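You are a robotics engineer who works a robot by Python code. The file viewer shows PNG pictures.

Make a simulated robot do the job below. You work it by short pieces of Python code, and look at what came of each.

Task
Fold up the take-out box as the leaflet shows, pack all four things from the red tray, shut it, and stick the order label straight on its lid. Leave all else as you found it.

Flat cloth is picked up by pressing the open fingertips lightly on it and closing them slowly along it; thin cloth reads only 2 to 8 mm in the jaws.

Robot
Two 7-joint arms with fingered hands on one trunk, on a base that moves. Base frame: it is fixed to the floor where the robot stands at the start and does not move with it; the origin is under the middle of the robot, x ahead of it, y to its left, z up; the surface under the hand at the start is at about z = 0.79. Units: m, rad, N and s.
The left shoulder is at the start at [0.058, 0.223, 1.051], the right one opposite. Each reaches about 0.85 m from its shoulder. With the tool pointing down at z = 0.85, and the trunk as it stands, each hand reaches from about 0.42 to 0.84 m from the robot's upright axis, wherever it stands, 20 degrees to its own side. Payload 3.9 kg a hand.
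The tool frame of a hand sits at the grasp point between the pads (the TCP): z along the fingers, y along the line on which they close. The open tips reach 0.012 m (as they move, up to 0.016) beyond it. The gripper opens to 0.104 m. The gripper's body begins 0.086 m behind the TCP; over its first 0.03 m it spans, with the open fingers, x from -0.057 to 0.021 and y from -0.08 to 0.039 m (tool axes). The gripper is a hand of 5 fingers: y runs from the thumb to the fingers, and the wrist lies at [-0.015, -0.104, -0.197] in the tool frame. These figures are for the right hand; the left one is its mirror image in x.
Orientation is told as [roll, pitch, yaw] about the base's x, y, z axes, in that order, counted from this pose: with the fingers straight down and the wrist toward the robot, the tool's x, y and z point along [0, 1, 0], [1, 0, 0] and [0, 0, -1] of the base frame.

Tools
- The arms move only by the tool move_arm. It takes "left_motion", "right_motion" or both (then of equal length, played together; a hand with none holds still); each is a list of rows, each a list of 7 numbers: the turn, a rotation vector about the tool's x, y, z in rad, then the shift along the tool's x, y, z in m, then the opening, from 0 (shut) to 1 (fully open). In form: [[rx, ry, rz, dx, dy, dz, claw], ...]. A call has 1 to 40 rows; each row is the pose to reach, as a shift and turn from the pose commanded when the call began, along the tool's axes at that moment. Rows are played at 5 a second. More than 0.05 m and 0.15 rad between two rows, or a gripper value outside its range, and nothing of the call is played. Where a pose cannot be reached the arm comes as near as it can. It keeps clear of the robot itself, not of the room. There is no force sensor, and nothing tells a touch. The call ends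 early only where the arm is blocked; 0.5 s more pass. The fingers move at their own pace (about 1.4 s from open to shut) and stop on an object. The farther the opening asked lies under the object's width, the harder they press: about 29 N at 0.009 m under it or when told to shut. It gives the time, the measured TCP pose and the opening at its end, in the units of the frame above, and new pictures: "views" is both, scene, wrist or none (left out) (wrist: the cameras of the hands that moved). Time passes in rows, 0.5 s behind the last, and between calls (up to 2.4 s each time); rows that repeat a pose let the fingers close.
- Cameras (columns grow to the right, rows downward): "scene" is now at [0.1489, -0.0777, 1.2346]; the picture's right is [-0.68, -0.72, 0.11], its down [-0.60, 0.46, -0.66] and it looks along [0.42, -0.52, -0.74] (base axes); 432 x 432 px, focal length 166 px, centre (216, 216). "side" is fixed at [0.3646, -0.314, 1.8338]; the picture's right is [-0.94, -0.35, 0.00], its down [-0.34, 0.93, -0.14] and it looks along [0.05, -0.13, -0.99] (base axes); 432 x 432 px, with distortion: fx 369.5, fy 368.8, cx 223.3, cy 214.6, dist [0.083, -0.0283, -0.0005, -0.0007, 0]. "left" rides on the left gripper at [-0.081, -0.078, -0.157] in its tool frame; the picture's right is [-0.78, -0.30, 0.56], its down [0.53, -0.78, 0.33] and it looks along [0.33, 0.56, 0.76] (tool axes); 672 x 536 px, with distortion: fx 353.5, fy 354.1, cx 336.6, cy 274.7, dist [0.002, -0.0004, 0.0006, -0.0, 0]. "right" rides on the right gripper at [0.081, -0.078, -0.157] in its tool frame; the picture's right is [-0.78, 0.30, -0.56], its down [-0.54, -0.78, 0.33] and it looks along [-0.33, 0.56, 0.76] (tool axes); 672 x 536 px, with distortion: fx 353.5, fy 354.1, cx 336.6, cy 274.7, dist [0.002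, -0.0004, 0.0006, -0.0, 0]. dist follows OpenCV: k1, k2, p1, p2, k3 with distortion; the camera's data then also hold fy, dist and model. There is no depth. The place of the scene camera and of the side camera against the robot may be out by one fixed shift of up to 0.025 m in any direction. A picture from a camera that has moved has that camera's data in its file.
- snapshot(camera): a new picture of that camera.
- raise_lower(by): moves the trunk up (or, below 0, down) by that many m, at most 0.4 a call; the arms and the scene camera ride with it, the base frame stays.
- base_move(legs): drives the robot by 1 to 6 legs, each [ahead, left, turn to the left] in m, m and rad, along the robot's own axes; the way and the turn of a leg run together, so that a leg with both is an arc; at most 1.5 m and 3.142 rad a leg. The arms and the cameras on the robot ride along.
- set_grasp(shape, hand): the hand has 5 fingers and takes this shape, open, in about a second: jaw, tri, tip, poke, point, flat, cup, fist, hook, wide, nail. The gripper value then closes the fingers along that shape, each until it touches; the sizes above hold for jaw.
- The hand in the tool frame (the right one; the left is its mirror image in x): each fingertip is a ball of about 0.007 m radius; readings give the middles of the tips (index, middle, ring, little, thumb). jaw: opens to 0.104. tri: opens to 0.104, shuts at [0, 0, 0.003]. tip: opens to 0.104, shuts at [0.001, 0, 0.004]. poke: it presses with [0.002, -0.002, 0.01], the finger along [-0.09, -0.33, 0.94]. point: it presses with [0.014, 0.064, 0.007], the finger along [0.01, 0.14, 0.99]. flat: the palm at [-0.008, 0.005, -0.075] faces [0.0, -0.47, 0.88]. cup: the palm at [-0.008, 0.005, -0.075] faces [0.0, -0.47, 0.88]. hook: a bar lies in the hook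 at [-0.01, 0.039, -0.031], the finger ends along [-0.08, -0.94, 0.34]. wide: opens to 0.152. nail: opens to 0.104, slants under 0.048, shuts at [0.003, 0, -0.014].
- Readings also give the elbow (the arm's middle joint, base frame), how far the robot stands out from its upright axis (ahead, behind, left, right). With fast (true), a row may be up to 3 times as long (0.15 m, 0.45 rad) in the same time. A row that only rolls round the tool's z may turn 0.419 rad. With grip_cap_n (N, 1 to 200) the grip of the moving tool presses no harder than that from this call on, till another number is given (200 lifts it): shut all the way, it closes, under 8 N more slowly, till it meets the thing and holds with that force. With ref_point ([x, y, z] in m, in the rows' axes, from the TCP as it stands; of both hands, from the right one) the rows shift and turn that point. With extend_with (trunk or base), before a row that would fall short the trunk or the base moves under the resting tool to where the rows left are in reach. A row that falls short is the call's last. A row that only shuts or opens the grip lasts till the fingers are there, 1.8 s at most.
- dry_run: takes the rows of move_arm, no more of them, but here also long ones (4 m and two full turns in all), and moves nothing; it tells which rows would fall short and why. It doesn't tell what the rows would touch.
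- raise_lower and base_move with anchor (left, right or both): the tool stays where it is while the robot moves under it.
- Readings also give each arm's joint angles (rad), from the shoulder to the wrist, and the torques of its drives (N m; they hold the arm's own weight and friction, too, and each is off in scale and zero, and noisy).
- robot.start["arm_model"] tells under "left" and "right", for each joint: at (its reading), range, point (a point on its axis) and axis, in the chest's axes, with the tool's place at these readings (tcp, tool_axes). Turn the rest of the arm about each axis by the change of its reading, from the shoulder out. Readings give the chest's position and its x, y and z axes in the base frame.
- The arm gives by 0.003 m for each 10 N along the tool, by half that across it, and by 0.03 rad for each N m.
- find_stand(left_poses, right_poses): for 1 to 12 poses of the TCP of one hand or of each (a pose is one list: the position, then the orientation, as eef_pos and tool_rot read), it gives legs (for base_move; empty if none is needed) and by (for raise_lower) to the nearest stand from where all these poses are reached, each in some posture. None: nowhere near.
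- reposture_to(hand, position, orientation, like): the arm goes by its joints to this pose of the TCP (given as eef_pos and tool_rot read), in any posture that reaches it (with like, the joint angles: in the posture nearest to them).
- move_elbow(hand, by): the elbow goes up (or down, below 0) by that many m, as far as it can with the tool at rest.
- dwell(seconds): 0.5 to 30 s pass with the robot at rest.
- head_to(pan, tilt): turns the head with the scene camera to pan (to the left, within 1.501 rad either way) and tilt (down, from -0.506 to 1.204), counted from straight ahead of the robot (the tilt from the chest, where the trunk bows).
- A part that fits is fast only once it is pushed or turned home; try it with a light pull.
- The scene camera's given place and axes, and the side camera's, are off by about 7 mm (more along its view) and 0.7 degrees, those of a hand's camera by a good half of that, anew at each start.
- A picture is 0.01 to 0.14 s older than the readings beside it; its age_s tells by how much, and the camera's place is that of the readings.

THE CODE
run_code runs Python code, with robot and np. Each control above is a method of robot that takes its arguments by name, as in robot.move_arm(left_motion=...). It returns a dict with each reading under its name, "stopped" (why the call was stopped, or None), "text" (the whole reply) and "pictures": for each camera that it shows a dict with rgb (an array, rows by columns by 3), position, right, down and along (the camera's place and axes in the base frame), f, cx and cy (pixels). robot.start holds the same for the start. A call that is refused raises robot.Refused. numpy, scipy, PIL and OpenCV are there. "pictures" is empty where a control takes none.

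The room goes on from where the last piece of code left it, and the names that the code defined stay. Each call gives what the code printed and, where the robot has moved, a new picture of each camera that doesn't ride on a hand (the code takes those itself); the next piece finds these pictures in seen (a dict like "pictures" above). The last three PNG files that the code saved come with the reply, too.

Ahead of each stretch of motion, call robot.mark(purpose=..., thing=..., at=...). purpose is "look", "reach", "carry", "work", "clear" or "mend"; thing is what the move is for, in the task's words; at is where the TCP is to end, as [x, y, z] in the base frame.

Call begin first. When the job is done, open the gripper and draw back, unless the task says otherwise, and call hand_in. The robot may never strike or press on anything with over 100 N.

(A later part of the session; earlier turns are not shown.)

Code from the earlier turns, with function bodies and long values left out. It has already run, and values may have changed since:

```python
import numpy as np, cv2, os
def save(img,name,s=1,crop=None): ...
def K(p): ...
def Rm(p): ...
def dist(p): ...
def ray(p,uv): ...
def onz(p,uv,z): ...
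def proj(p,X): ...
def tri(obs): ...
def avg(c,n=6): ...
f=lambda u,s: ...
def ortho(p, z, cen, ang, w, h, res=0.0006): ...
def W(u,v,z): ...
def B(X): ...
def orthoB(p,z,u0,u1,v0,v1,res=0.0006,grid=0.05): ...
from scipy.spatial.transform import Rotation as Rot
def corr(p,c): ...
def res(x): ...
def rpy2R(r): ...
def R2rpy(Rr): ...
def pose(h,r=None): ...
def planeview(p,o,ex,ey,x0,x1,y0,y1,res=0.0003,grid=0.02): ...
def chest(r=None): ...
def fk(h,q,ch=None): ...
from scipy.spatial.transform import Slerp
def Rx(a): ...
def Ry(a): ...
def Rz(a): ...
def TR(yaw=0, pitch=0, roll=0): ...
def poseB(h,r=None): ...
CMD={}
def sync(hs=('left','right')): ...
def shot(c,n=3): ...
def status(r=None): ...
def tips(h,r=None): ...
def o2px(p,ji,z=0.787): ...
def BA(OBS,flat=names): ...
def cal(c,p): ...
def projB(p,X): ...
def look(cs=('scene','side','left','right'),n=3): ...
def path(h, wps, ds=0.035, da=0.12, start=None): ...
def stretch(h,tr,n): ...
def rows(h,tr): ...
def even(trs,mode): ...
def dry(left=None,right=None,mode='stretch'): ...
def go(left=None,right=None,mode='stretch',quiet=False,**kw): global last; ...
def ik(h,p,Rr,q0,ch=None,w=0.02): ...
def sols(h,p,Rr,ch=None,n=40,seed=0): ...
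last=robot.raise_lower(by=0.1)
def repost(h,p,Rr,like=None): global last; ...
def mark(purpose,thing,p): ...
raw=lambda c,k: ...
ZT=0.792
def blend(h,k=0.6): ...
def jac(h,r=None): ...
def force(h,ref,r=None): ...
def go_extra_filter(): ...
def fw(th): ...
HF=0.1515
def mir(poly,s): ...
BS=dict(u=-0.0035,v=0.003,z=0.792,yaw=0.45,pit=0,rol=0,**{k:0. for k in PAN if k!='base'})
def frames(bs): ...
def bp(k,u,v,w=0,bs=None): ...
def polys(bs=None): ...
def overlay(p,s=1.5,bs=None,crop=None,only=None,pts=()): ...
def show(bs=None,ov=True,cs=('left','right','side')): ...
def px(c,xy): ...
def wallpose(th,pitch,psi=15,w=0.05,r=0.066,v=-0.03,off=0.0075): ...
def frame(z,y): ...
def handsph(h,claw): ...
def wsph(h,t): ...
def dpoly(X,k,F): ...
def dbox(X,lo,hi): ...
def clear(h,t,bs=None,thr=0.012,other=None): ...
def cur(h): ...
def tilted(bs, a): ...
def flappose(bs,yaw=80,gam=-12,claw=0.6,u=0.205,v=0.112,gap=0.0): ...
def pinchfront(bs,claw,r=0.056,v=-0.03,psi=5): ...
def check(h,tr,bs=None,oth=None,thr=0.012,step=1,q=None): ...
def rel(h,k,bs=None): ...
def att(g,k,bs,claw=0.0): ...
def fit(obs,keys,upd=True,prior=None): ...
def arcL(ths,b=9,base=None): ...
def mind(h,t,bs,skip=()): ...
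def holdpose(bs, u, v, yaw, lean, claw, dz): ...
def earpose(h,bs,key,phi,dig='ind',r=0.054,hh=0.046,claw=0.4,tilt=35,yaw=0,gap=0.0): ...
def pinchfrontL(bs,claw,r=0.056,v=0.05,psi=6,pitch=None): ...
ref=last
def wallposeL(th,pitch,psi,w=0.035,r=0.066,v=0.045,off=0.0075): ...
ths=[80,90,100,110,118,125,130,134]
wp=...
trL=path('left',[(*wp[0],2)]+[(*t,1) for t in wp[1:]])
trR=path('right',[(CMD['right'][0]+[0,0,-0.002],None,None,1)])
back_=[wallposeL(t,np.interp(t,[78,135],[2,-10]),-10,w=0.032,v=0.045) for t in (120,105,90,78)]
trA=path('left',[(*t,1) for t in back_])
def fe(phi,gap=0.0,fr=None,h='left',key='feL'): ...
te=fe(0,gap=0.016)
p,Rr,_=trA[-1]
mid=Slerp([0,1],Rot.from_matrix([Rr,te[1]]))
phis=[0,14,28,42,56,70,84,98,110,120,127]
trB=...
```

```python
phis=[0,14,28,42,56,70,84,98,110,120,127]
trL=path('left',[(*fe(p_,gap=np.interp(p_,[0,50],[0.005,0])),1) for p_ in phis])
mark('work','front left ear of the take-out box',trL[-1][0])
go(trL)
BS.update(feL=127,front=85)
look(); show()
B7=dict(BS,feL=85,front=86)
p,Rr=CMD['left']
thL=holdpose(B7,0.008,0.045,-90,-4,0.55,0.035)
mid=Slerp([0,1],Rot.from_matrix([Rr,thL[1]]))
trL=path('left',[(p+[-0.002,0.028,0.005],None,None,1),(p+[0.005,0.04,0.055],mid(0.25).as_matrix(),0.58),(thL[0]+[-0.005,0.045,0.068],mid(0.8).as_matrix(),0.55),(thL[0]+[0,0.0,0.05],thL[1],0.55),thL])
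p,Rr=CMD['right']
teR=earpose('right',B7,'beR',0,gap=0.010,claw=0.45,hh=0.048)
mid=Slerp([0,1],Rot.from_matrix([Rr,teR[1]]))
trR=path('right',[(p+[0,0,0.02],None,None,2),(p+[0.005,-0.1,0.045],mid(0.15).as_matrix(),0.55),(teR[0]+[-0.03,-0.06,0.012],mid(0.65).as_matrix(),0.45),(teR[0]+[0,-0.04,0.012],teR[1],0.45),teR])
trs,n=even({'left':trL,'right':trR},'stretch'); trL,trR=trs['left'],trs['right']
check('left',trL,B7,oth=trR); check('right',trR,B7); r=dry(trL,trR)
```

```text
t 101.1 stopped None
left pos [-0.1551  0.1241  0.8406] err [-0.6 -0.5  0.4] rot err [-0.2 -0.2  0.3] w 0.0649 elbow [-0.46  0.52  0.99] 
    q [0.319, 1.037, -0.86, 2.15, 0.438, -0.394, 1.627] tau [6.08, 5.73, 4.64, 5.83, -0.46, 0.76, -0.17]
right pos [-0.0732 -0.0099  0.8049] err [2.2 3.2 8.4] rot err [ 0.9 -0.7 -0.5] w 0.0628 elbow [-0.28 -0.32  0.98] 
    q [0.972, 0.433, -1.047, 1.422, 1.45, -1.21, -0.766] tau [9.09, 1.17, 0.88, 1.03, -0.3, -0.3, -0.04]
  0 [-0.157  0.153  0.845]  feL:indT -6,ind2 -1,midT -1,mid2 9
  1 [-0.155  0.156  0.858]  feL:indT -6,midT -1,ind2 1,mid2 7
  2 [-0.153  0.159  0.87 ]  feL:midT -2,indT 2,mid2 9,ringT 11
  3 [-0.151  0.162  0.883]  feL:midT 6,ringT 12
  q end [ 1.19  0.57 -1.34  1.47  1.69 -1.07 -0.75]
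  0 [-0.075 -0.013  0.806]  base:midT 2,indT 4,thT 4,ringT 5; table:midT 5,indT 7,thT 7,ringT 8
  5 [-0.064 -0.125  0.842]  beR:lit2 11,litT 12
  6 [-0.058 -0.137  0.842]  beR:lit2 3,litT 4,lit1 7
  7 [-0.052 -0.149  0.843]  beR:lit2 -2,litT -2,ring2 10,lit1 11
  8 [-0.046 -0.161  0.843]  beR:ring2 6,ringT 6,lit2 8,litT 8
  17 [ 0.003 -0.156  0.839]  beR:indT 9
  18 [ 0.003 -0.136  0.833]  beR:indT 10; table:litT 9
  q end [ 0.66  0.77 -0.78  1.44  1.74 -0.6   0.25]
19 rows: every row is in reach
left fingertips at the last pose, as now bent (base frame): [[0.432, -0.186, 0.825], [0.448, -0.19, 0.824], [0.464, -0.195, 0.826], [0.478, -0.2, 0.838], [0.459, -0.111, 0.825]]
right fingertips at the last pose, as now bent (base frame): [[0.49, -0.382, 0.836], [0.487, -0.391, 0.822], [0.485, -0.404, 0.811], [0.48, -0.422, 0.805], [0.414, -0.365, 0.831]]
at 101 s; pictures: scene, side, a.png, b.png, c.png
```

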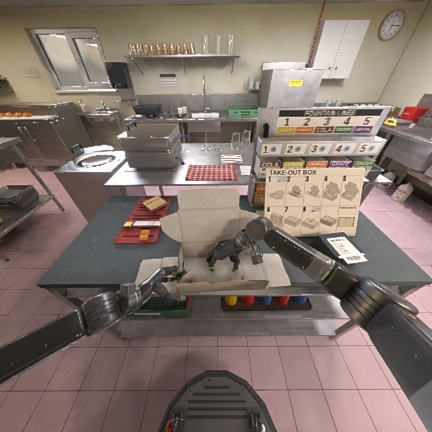

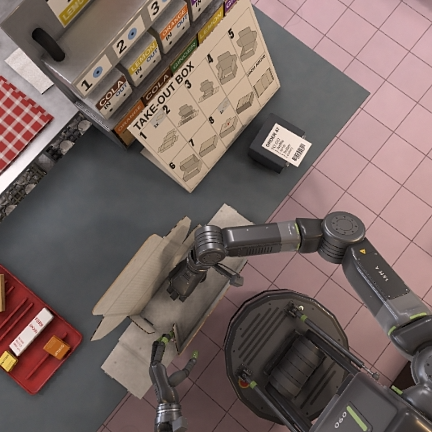

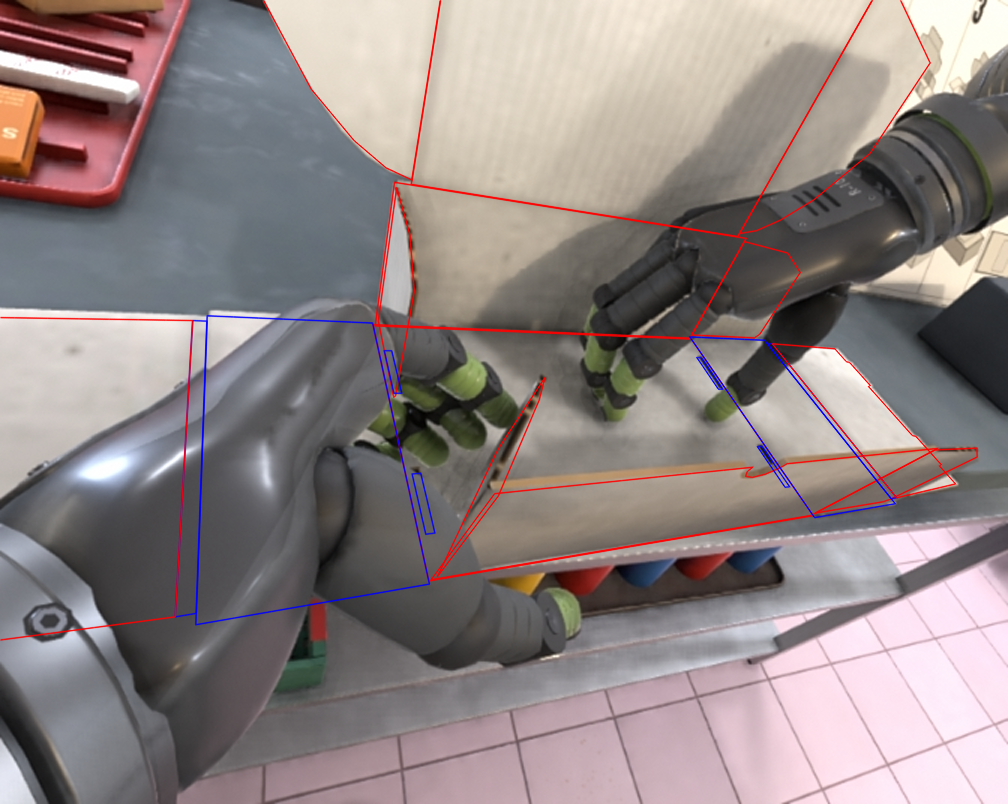

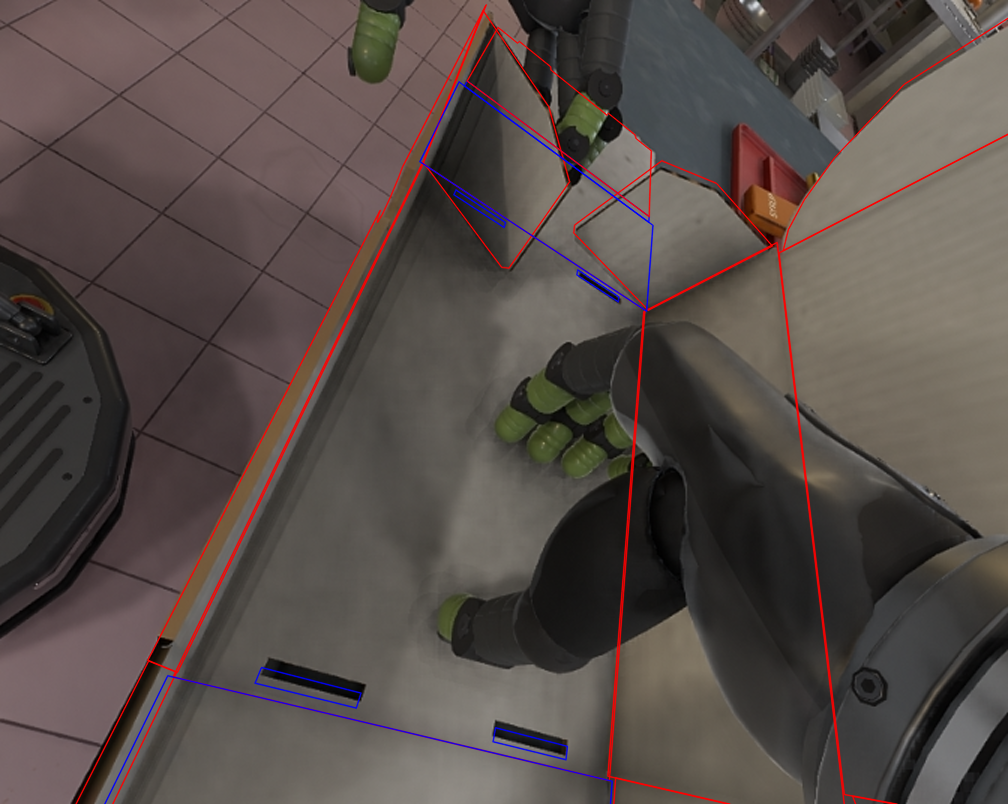

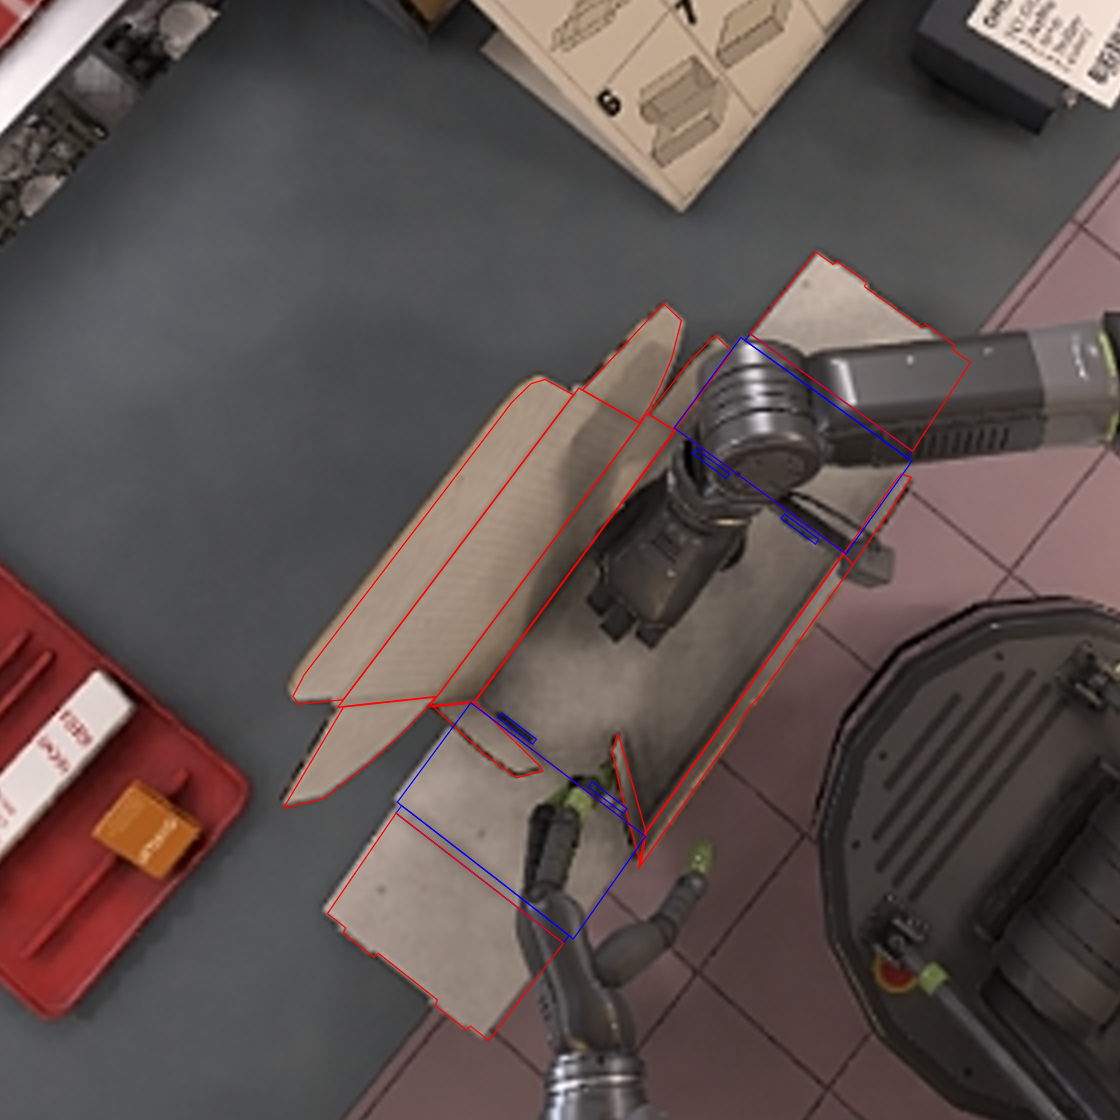

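```python
p,Rr=CMD['left']; mid=Slerp([0,1],Rot.from_matrix([Rr,thL[1]]))
trL0=path('left',[(p+[0.002,0.022,0.0],None,None,1),(p+[0.002,0.048,0.008],None,None,1)])
trL=path('left',[(p+[0.012,0.052,0.058],mid(0.3).as_matrix(),0.58),(thL[0]+[-0.005,0.045,0.072],mid(0.8).as_matrix(),0.55),(thL[0]+[0,0.0,0.05],thL[1],0.55),thL],start=trL0[-1])
p,Rr=CMD['right']; mid=Slerp([0,1],Rot.from_matrix([Rr,teR[1]]))
trR=path('right',[(p+[0,0,0.02],None,None,2),(p+[-0.008,-0.1,0.045],mid(0.05).as_matrix(),0.55),(p+[-0.002,-0.175,0.048],mid(0.35).as_matrix(),0.5),(teR[0]+[-0.005,-0.05,0.014],mid(0.9).as_matrix(),0.45),teR])
n=len(trR); 
def restretch(tr,start,n):
    full=[start]+tr; out=[]
    for i in range(1,n+1):
        s=i/n*len(tr); k=min(int(s),len(tr)-1); t=s-k; a,b=full[k],full[k+1]
        out.append((a[0]+(b[0]-a[0])*t,a[1]@Rot.from_rotvec(Rot.from_matrix(a[1].T@b[1]).as_rotvec()*t).as_matrix(),a[2]+(b[2]-a[2])*t))
    return out
trL=trL0+restretch(trL,trL0[-1],max(n,len(trL))); trR=[cur('right')]*2+trR
check('left',trL,B7,oth=trR); check('right',trR,B7); r=dry(trL,trR,mode='pad')
if 'every row' in r['text']:
    mark('reach','back right ear of the take-out box',teR[0])
    go(trL,trR,mode='pad'); BS.update(B7); look(); show()
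```

```text
0 [-0.153  0.147  0.84 ]  feL:ind2 -7,indT -7,midT -7,mid2 2
  1 [-0.153  0.173  0.848]  feL:indT 9
  2 [-0.151  0.173  0.857]  feL:indT 6
  3 [-0.149  0.174  0.866]  feL:indT 6
  4 [-0.147  0.175  0.875]  feL:indT 12
  q end [ 1.22  0.57 -1.38  1.47  1.72 -1.04 -0.75]
  0 [-0.075 -0.013  0.796]  base:midT -7,indT -6,thT -6,ringT -5; table:midT -5,indT -3,thT -3,ringT -2
  1 [-0.075 -0.013  0.796]  base:midT -7,indT -6,thT -6,ringT -5; table:midT -5,indT -3,thT -3,ringT -2
  2 [-0.075 -0.013  0.806]  base:midT 2,indT 4,thT 4,ringT 5; table:midT 5,indT 7,thT 7,ringT 8
  20 [ 0.    -0.161  0.84 ]  beR:indT 6
  21 [ 0.003 -0.136  0.833]  beR:indT 10; table:litT 9
  q end [ 0.68  0.78 -0.81  1.43  1.77 -0.59  0.24]
22 rows: every row is in reach
left fingertips at the last pose, as now bent (base frame): [[0.432, -0.186, 0.825], [0.448, -0.19, 0.824], [0.464, -0.195, 0.826], [0.478, -0.2, 0.838], [0.459, -0.111, 0.825]]
right fingertips at the last pose, as now bent (base frame): [[0.49, -0.382, 0.836], [0.487, -0.391, 0.822], [0.485, -0.404, 0.811], [0.48, -0.422, 0.805], [0.414, -0.365, 0.831]]
t 107.0 stopped None
left pos [-0.0764  0.0785  0.8301] err [-1.7 -0.4  2.6] rot err [ 0.1 -0.  -0.2] w 0.0576 elbow [-0.25  0.41  1.08] 
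    q [1.323, 0.593, -1.536, 1.494, 1.82, -0.948, -0.766] tau [15.7, 0.38, 6.85, 2.6, 0.24, 0.46, -0.1]
right pos [ 0.0017 -0.1363  0.8325] err [-1.2 -0.  -0.5] rot err [ 0.2 -0.1  0.1] w 0.0465 elbow [-0.37 -0.43  0.97] 
    q [0.684, 0.796, -0.833, 1.454, 1.772, -0.569, 0.248] tau [13.75, 8.04, 5.64, 2.63, 0.41, 0.94, -0.05]
at 107 s; pictures: scene, side, a.png, b.png, c.png
```

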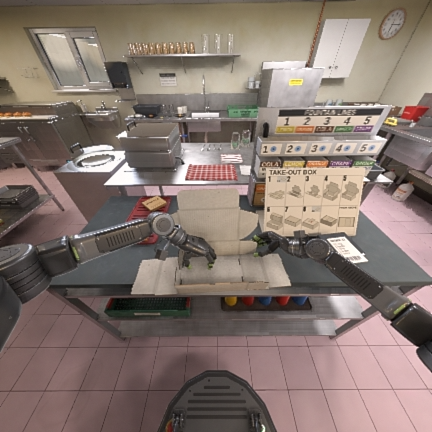

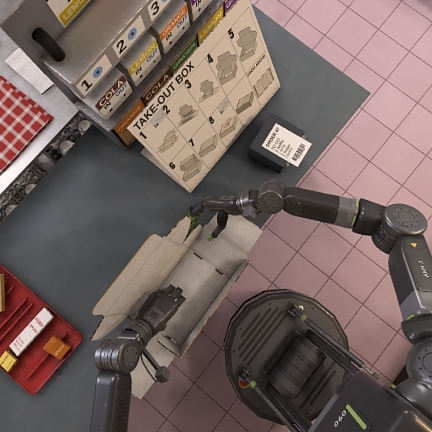

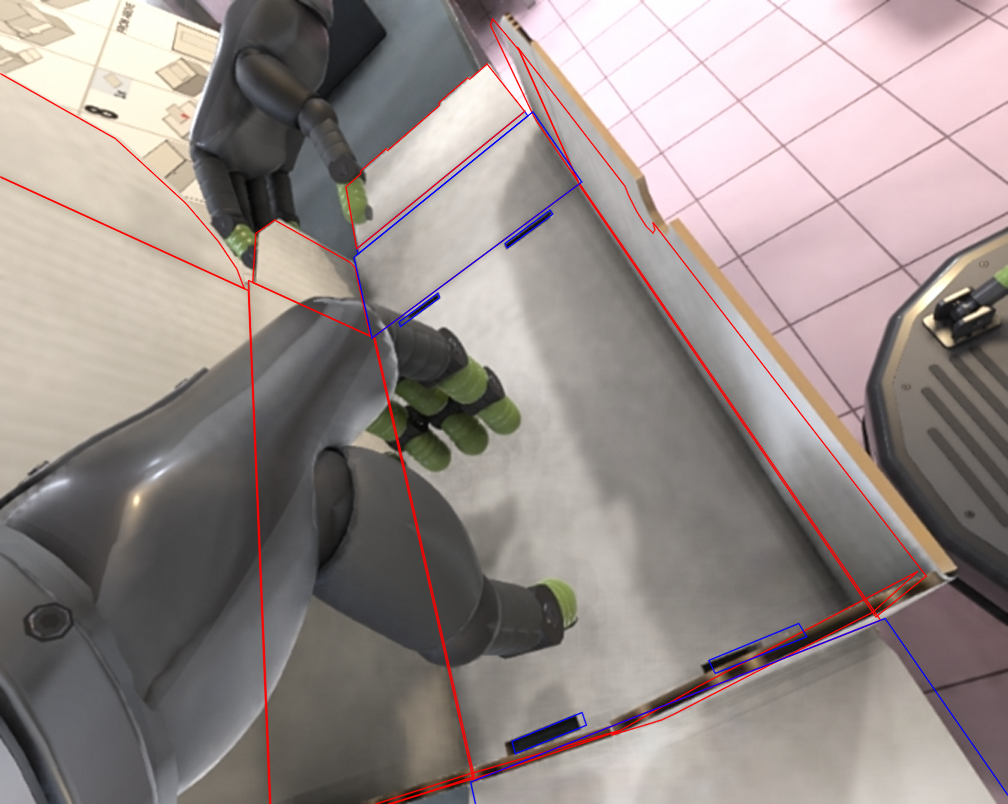

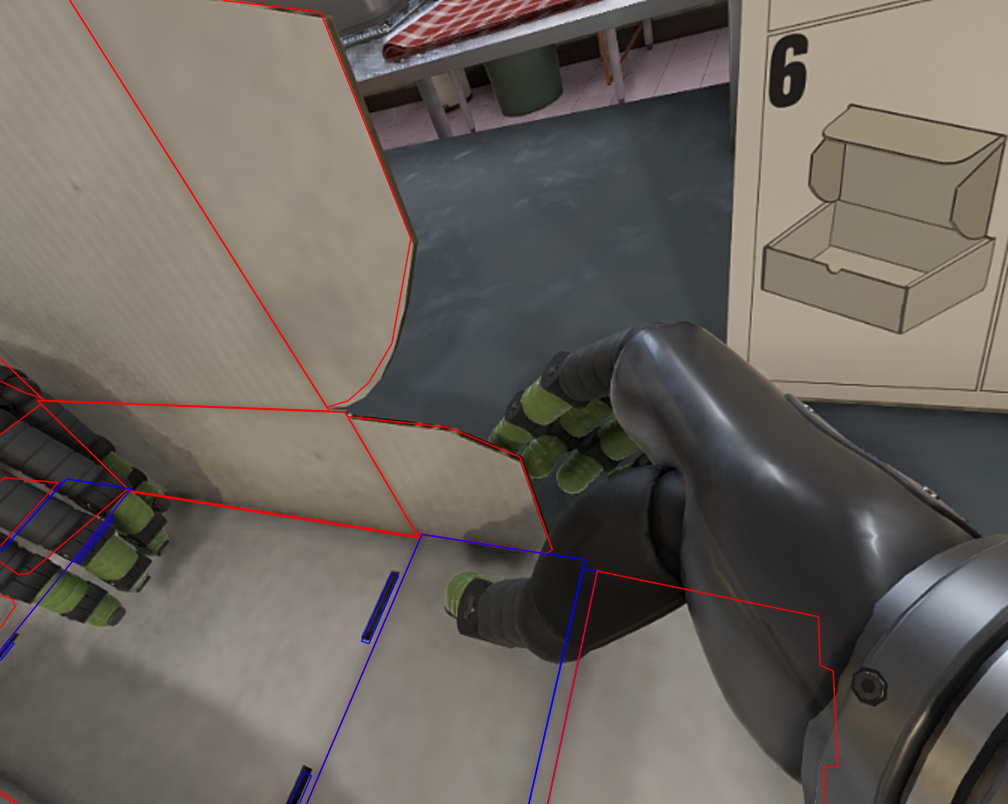

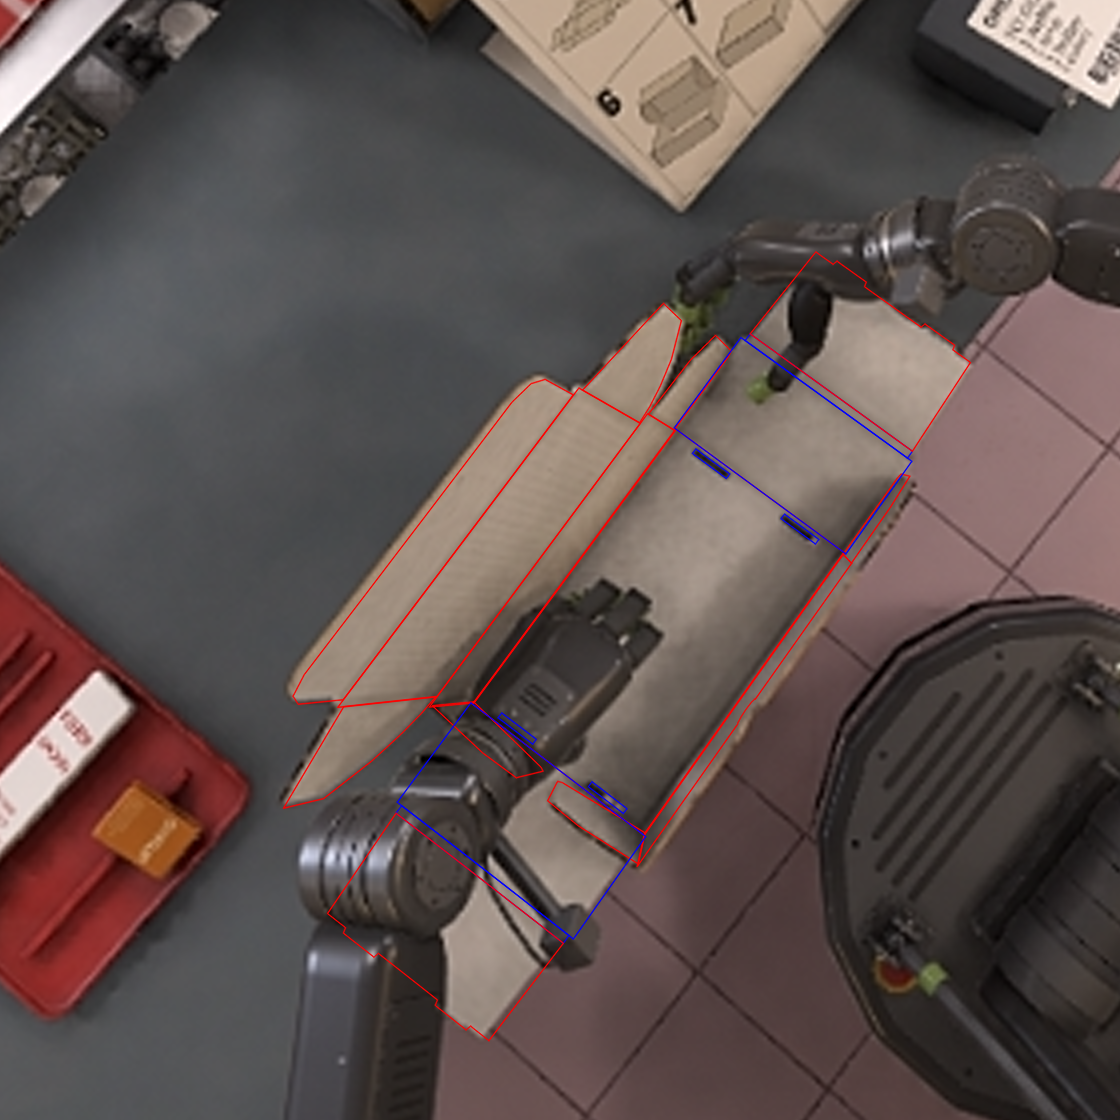

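```python
blend('left',0.5); BS.update(front=84)
ref=last
thL=holdpose(dict(BS,z=ZT),0.008,0.045,-90,-4,0.55,0.0055)
trL=path('left',[(thL[0]+[0,0,0.014],thL[1],0.55,1),(*thL,3)])
mark('reach','base of the take-out box',thL[0]); go(trL); print(force('left',ref))
phis=[0,14,28,42,56,70,84,98,110,120,126]
ears=[earpose('right',dict(BS,back=np.interp(p_,[0,40,70,110],[80,86,85,79])),'beR',p_,claw=0.45,hh=0.048) for p_ in phis]
trR=path('right',[(*t,1) for t in ears])
B7=dict(BS,beR=84)
def feR(phi,gap=0.0):
    return earpose('right',dict(BS,front=np.interp(phi,[0,40,70,110],[84,88,87,83])),'feR',phi,claw=0.62,hh=0.047,r=np.interp(phi,[0,50],[0.06,0.054]),gap=gap)
te=feR(0,0.016); p=trR[-1][0]
trB=path('right',[(p+[-0.004,-0.024,0],None,None,1),(p+[-0.008,-0.055,0.006],None,None,1),(p+[-0.05,-0.095,0.012],None,0.55),(te[0]+[0,-0.036,0.006],te[1],0.62),te],start=trR[-1])
check('right',trB,B7,oth=thL); r=dry(None,trR+trB)
if 'every row' in r['text']:
    mark('work','back right ear of the take-out box',trR[-1][0]); go(None,trR,quiet=True)
    mark('reach','front right ear of the take-out box',te[0]); go(None,trB); BS.update(B7); look(); show()
```

```text
t 108.2 stopped None
left pos [-0.0744  0.0772  0.8041] err [ 0.3 -1.8  6.6] rot err [-0.4 -0.6  0.2] w 0.0583 elbow [-0.25  0.41  1.06] 
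    q [1.29, 0.576, -1.562, 1.456, 1.822, -0.899, -0.805] tau [10.93, 1.55, 2.47, 0.55, -0.94, 0.05, -0.28]
right pos [ 5.000e-04 -1.352e-01  8.323e-01] err [-2.4  1.  -0.7] rot err [ 0.2 -0.2  0.1] w 0.0465 elbow [-0.37 -0.43  0.97] 
    q [0.686, 0.794, -0.833, 1.452, 1.773, -0.571, 0.248] tau [13.92, 7.8, 5.37, 2.47, 0.42, 1.0, -0.01]
[  1.7   0.3 -12.2]
  0 [-0.073 -0.087  0.846]  beR:indT -7,ind2 -5,midT -5,mid2 5
  2 [-0.098 -0.138  0.855]  feR:thT 9,th2 10
  3 [-0.119 -0.158  0.858]  feR:thT 0
  5 [-0.18  -0.181  0.845]  feR:indT 10
  8 [-0.211 -0.156  0.833]  feR:ind2 9,indT 9
  q end [-0.14  1.23 -0.46  2.14  1.66 -0.22  0.36]
20 rows: every row is in reach
right fingertips at the last pose, as now bent (base frame): [[0.274, -0.328, 0.836], [0.272, -0.337, 0.822], [0.269, -0.349, 0.811], [0.265, -0.368, 0.806], [0.214, -0.315, 0.831]]
t 114.3 stopped None
left pos [-0.0747  0.0773  0.8046] err [ 0.  -1.6  7.1] rot err [-0.8 -0.9  0.2] w 0.0568 elbow [-0.25  0.41  1.07] 
    q [1.29, 0.583, -1.555, 1.459, 1.826, -0.897, -0.813] tau [10.26, -0.36, 1.53, 1.33, -0.59, -0.36, -0.11]
right pos [-0.2117 -0.1555  0.8337] err [-0.8  0.9  0.5] rot err [ 0.3 -0.3  0.1] w 0.0645 elbow [-0.49 -0.52  1.08] 
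    q [0.26, 1.36, -0.941, 2.142, 2.101, -0.049, -0.005] tau [6.34, 14.25, 4.37, 2.2, -0.07, 0.7, 0.01]
at 114 s; pictures: scene, side, a.png, b.png, c.png
```

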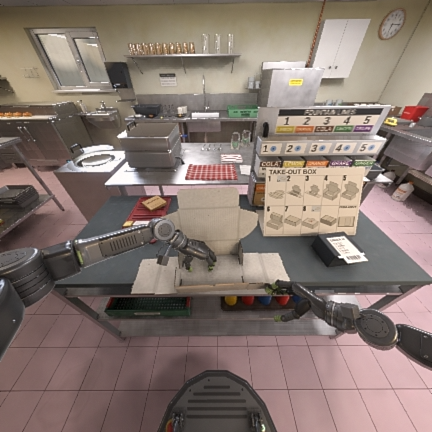

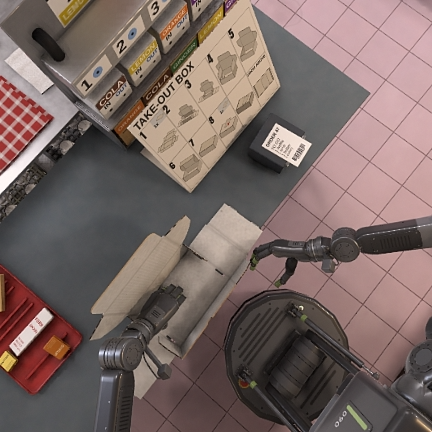

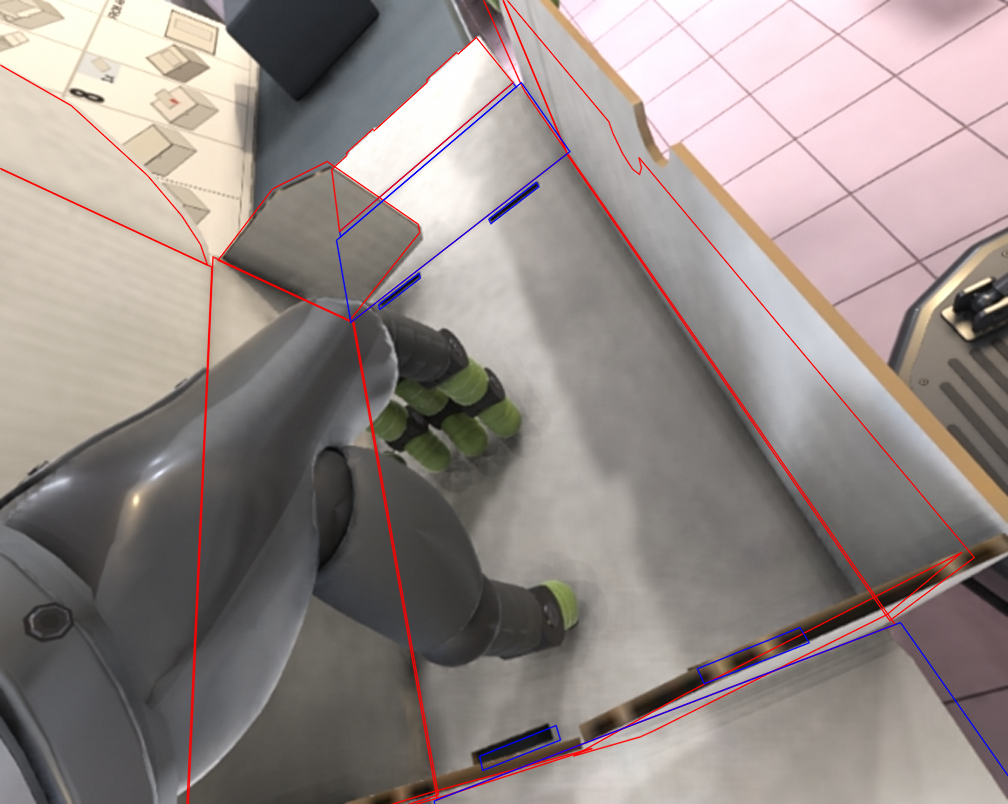

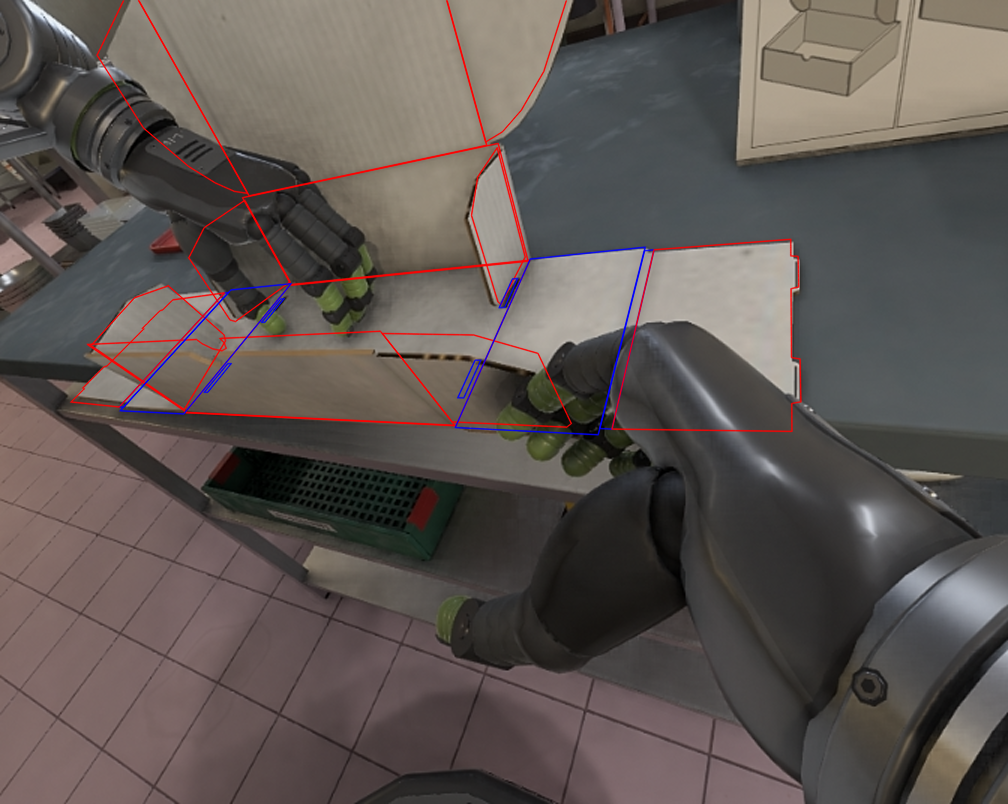

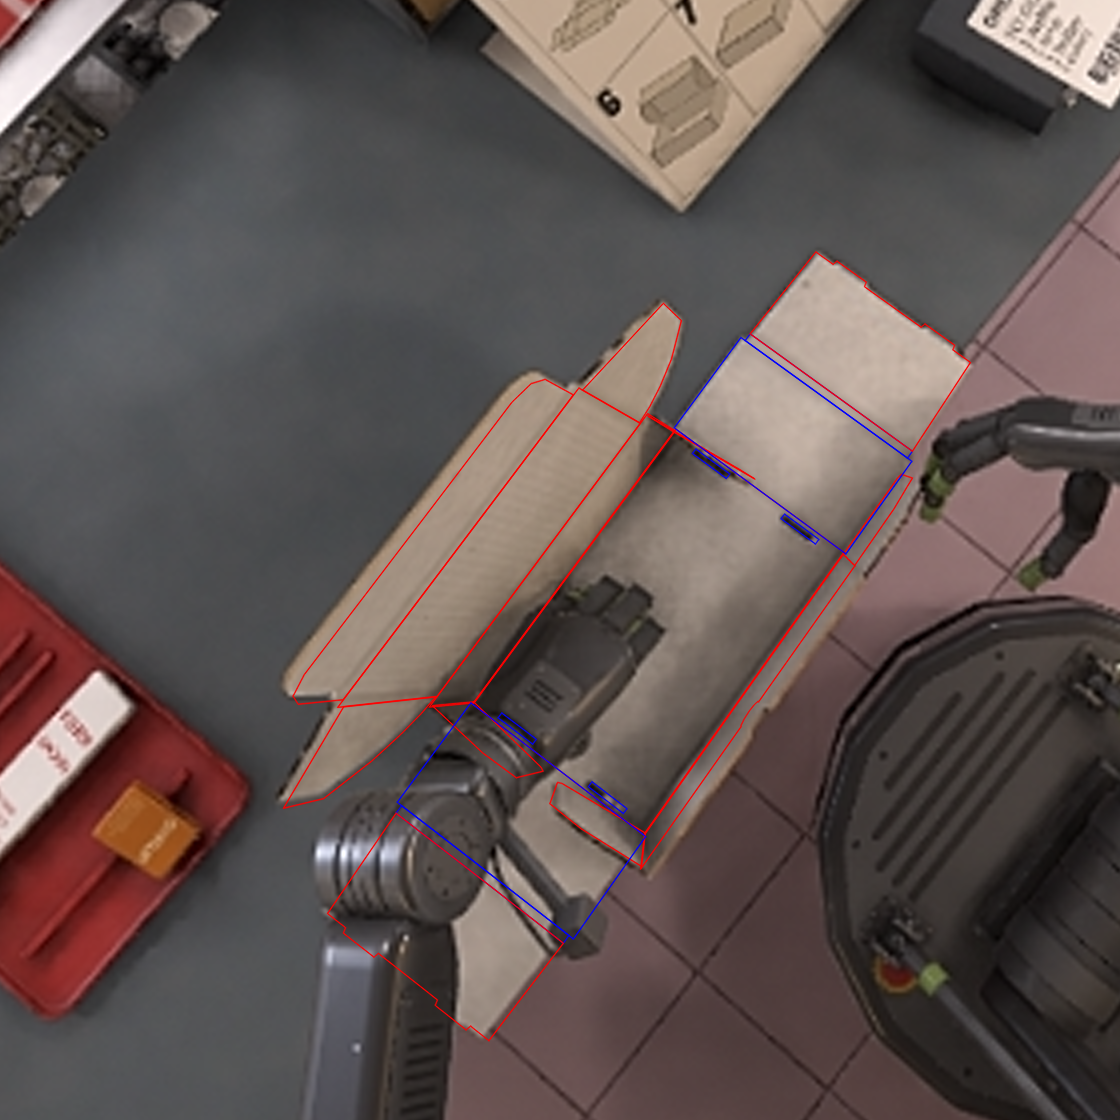

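```python
fit([('right','front',-HF,-0.1153,(375,351)),('left','front',-HF,0.0095,(671,149)),('left','front',-HF,-0.0095,(634,105)),('right','beR',0.1343,-0.1843,(468,216)),('left','beR',0.1343,-0.1843,(332,166))],['front','beR'])
def feR(phi,gap=0.0):
    return earpose('right',dict(BS,front=np.interp(phi,[0,40,70,110],[80,87,87,83])),'feR',phi,claw=0.62,hh=0.047,r=np.interp(phi,[0,50],[0.06,0.054]),gap=gap)
phis=[0,14,28,42,56,70,84,98,110,120,127]
trR=path('right',[(*feR(p_,gap=np.interp(p_,[0,50],[0.005,0])),1) for p_ in phis])
mark('work','front right ear of the take-out box',trR[-1][0])
go(None,trR); BS.update(feR=127,front=84); look(); show()
```

```text
{'front': 78.2, 'beR': 86.5} res [-0.9 -4.  -2.  -5.9  0.8 -0.  -1.3 -0.1 -2.9 -1.2]
t 117.8 stopped None
left pos [-0.0745  0.0767  0.8041] err [ 0.2 -2.2  6.6] rot err [-0.5 -0.6  0.1] w 0.0567 elbow [-0.26  0.4   1.07] 
    q [1.285, 0.574, -1.56, 1.449, 1.824, -0.897, -0.813] tau [10.21, 1.1, 1.78, 0.89, -0.83, -0.33, -0.24]
right pos [-0.1448 -0.0663  0.8434] err [-1.1  0.5  1.7] rot err [ 0.2 -0.2  0.1] w 0.0648 elbow [-0.33 -0.47  1.12] 
    q [1.513, 0.974, -2.244, 2.053, 2.311, 0.346, 0.147] tau [12.02, -0.34, 4.39, 1.77, -0.35, 0.61, -0.08]
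at 118 s; pictures: scene, side, a.png, b.png, c.png
```

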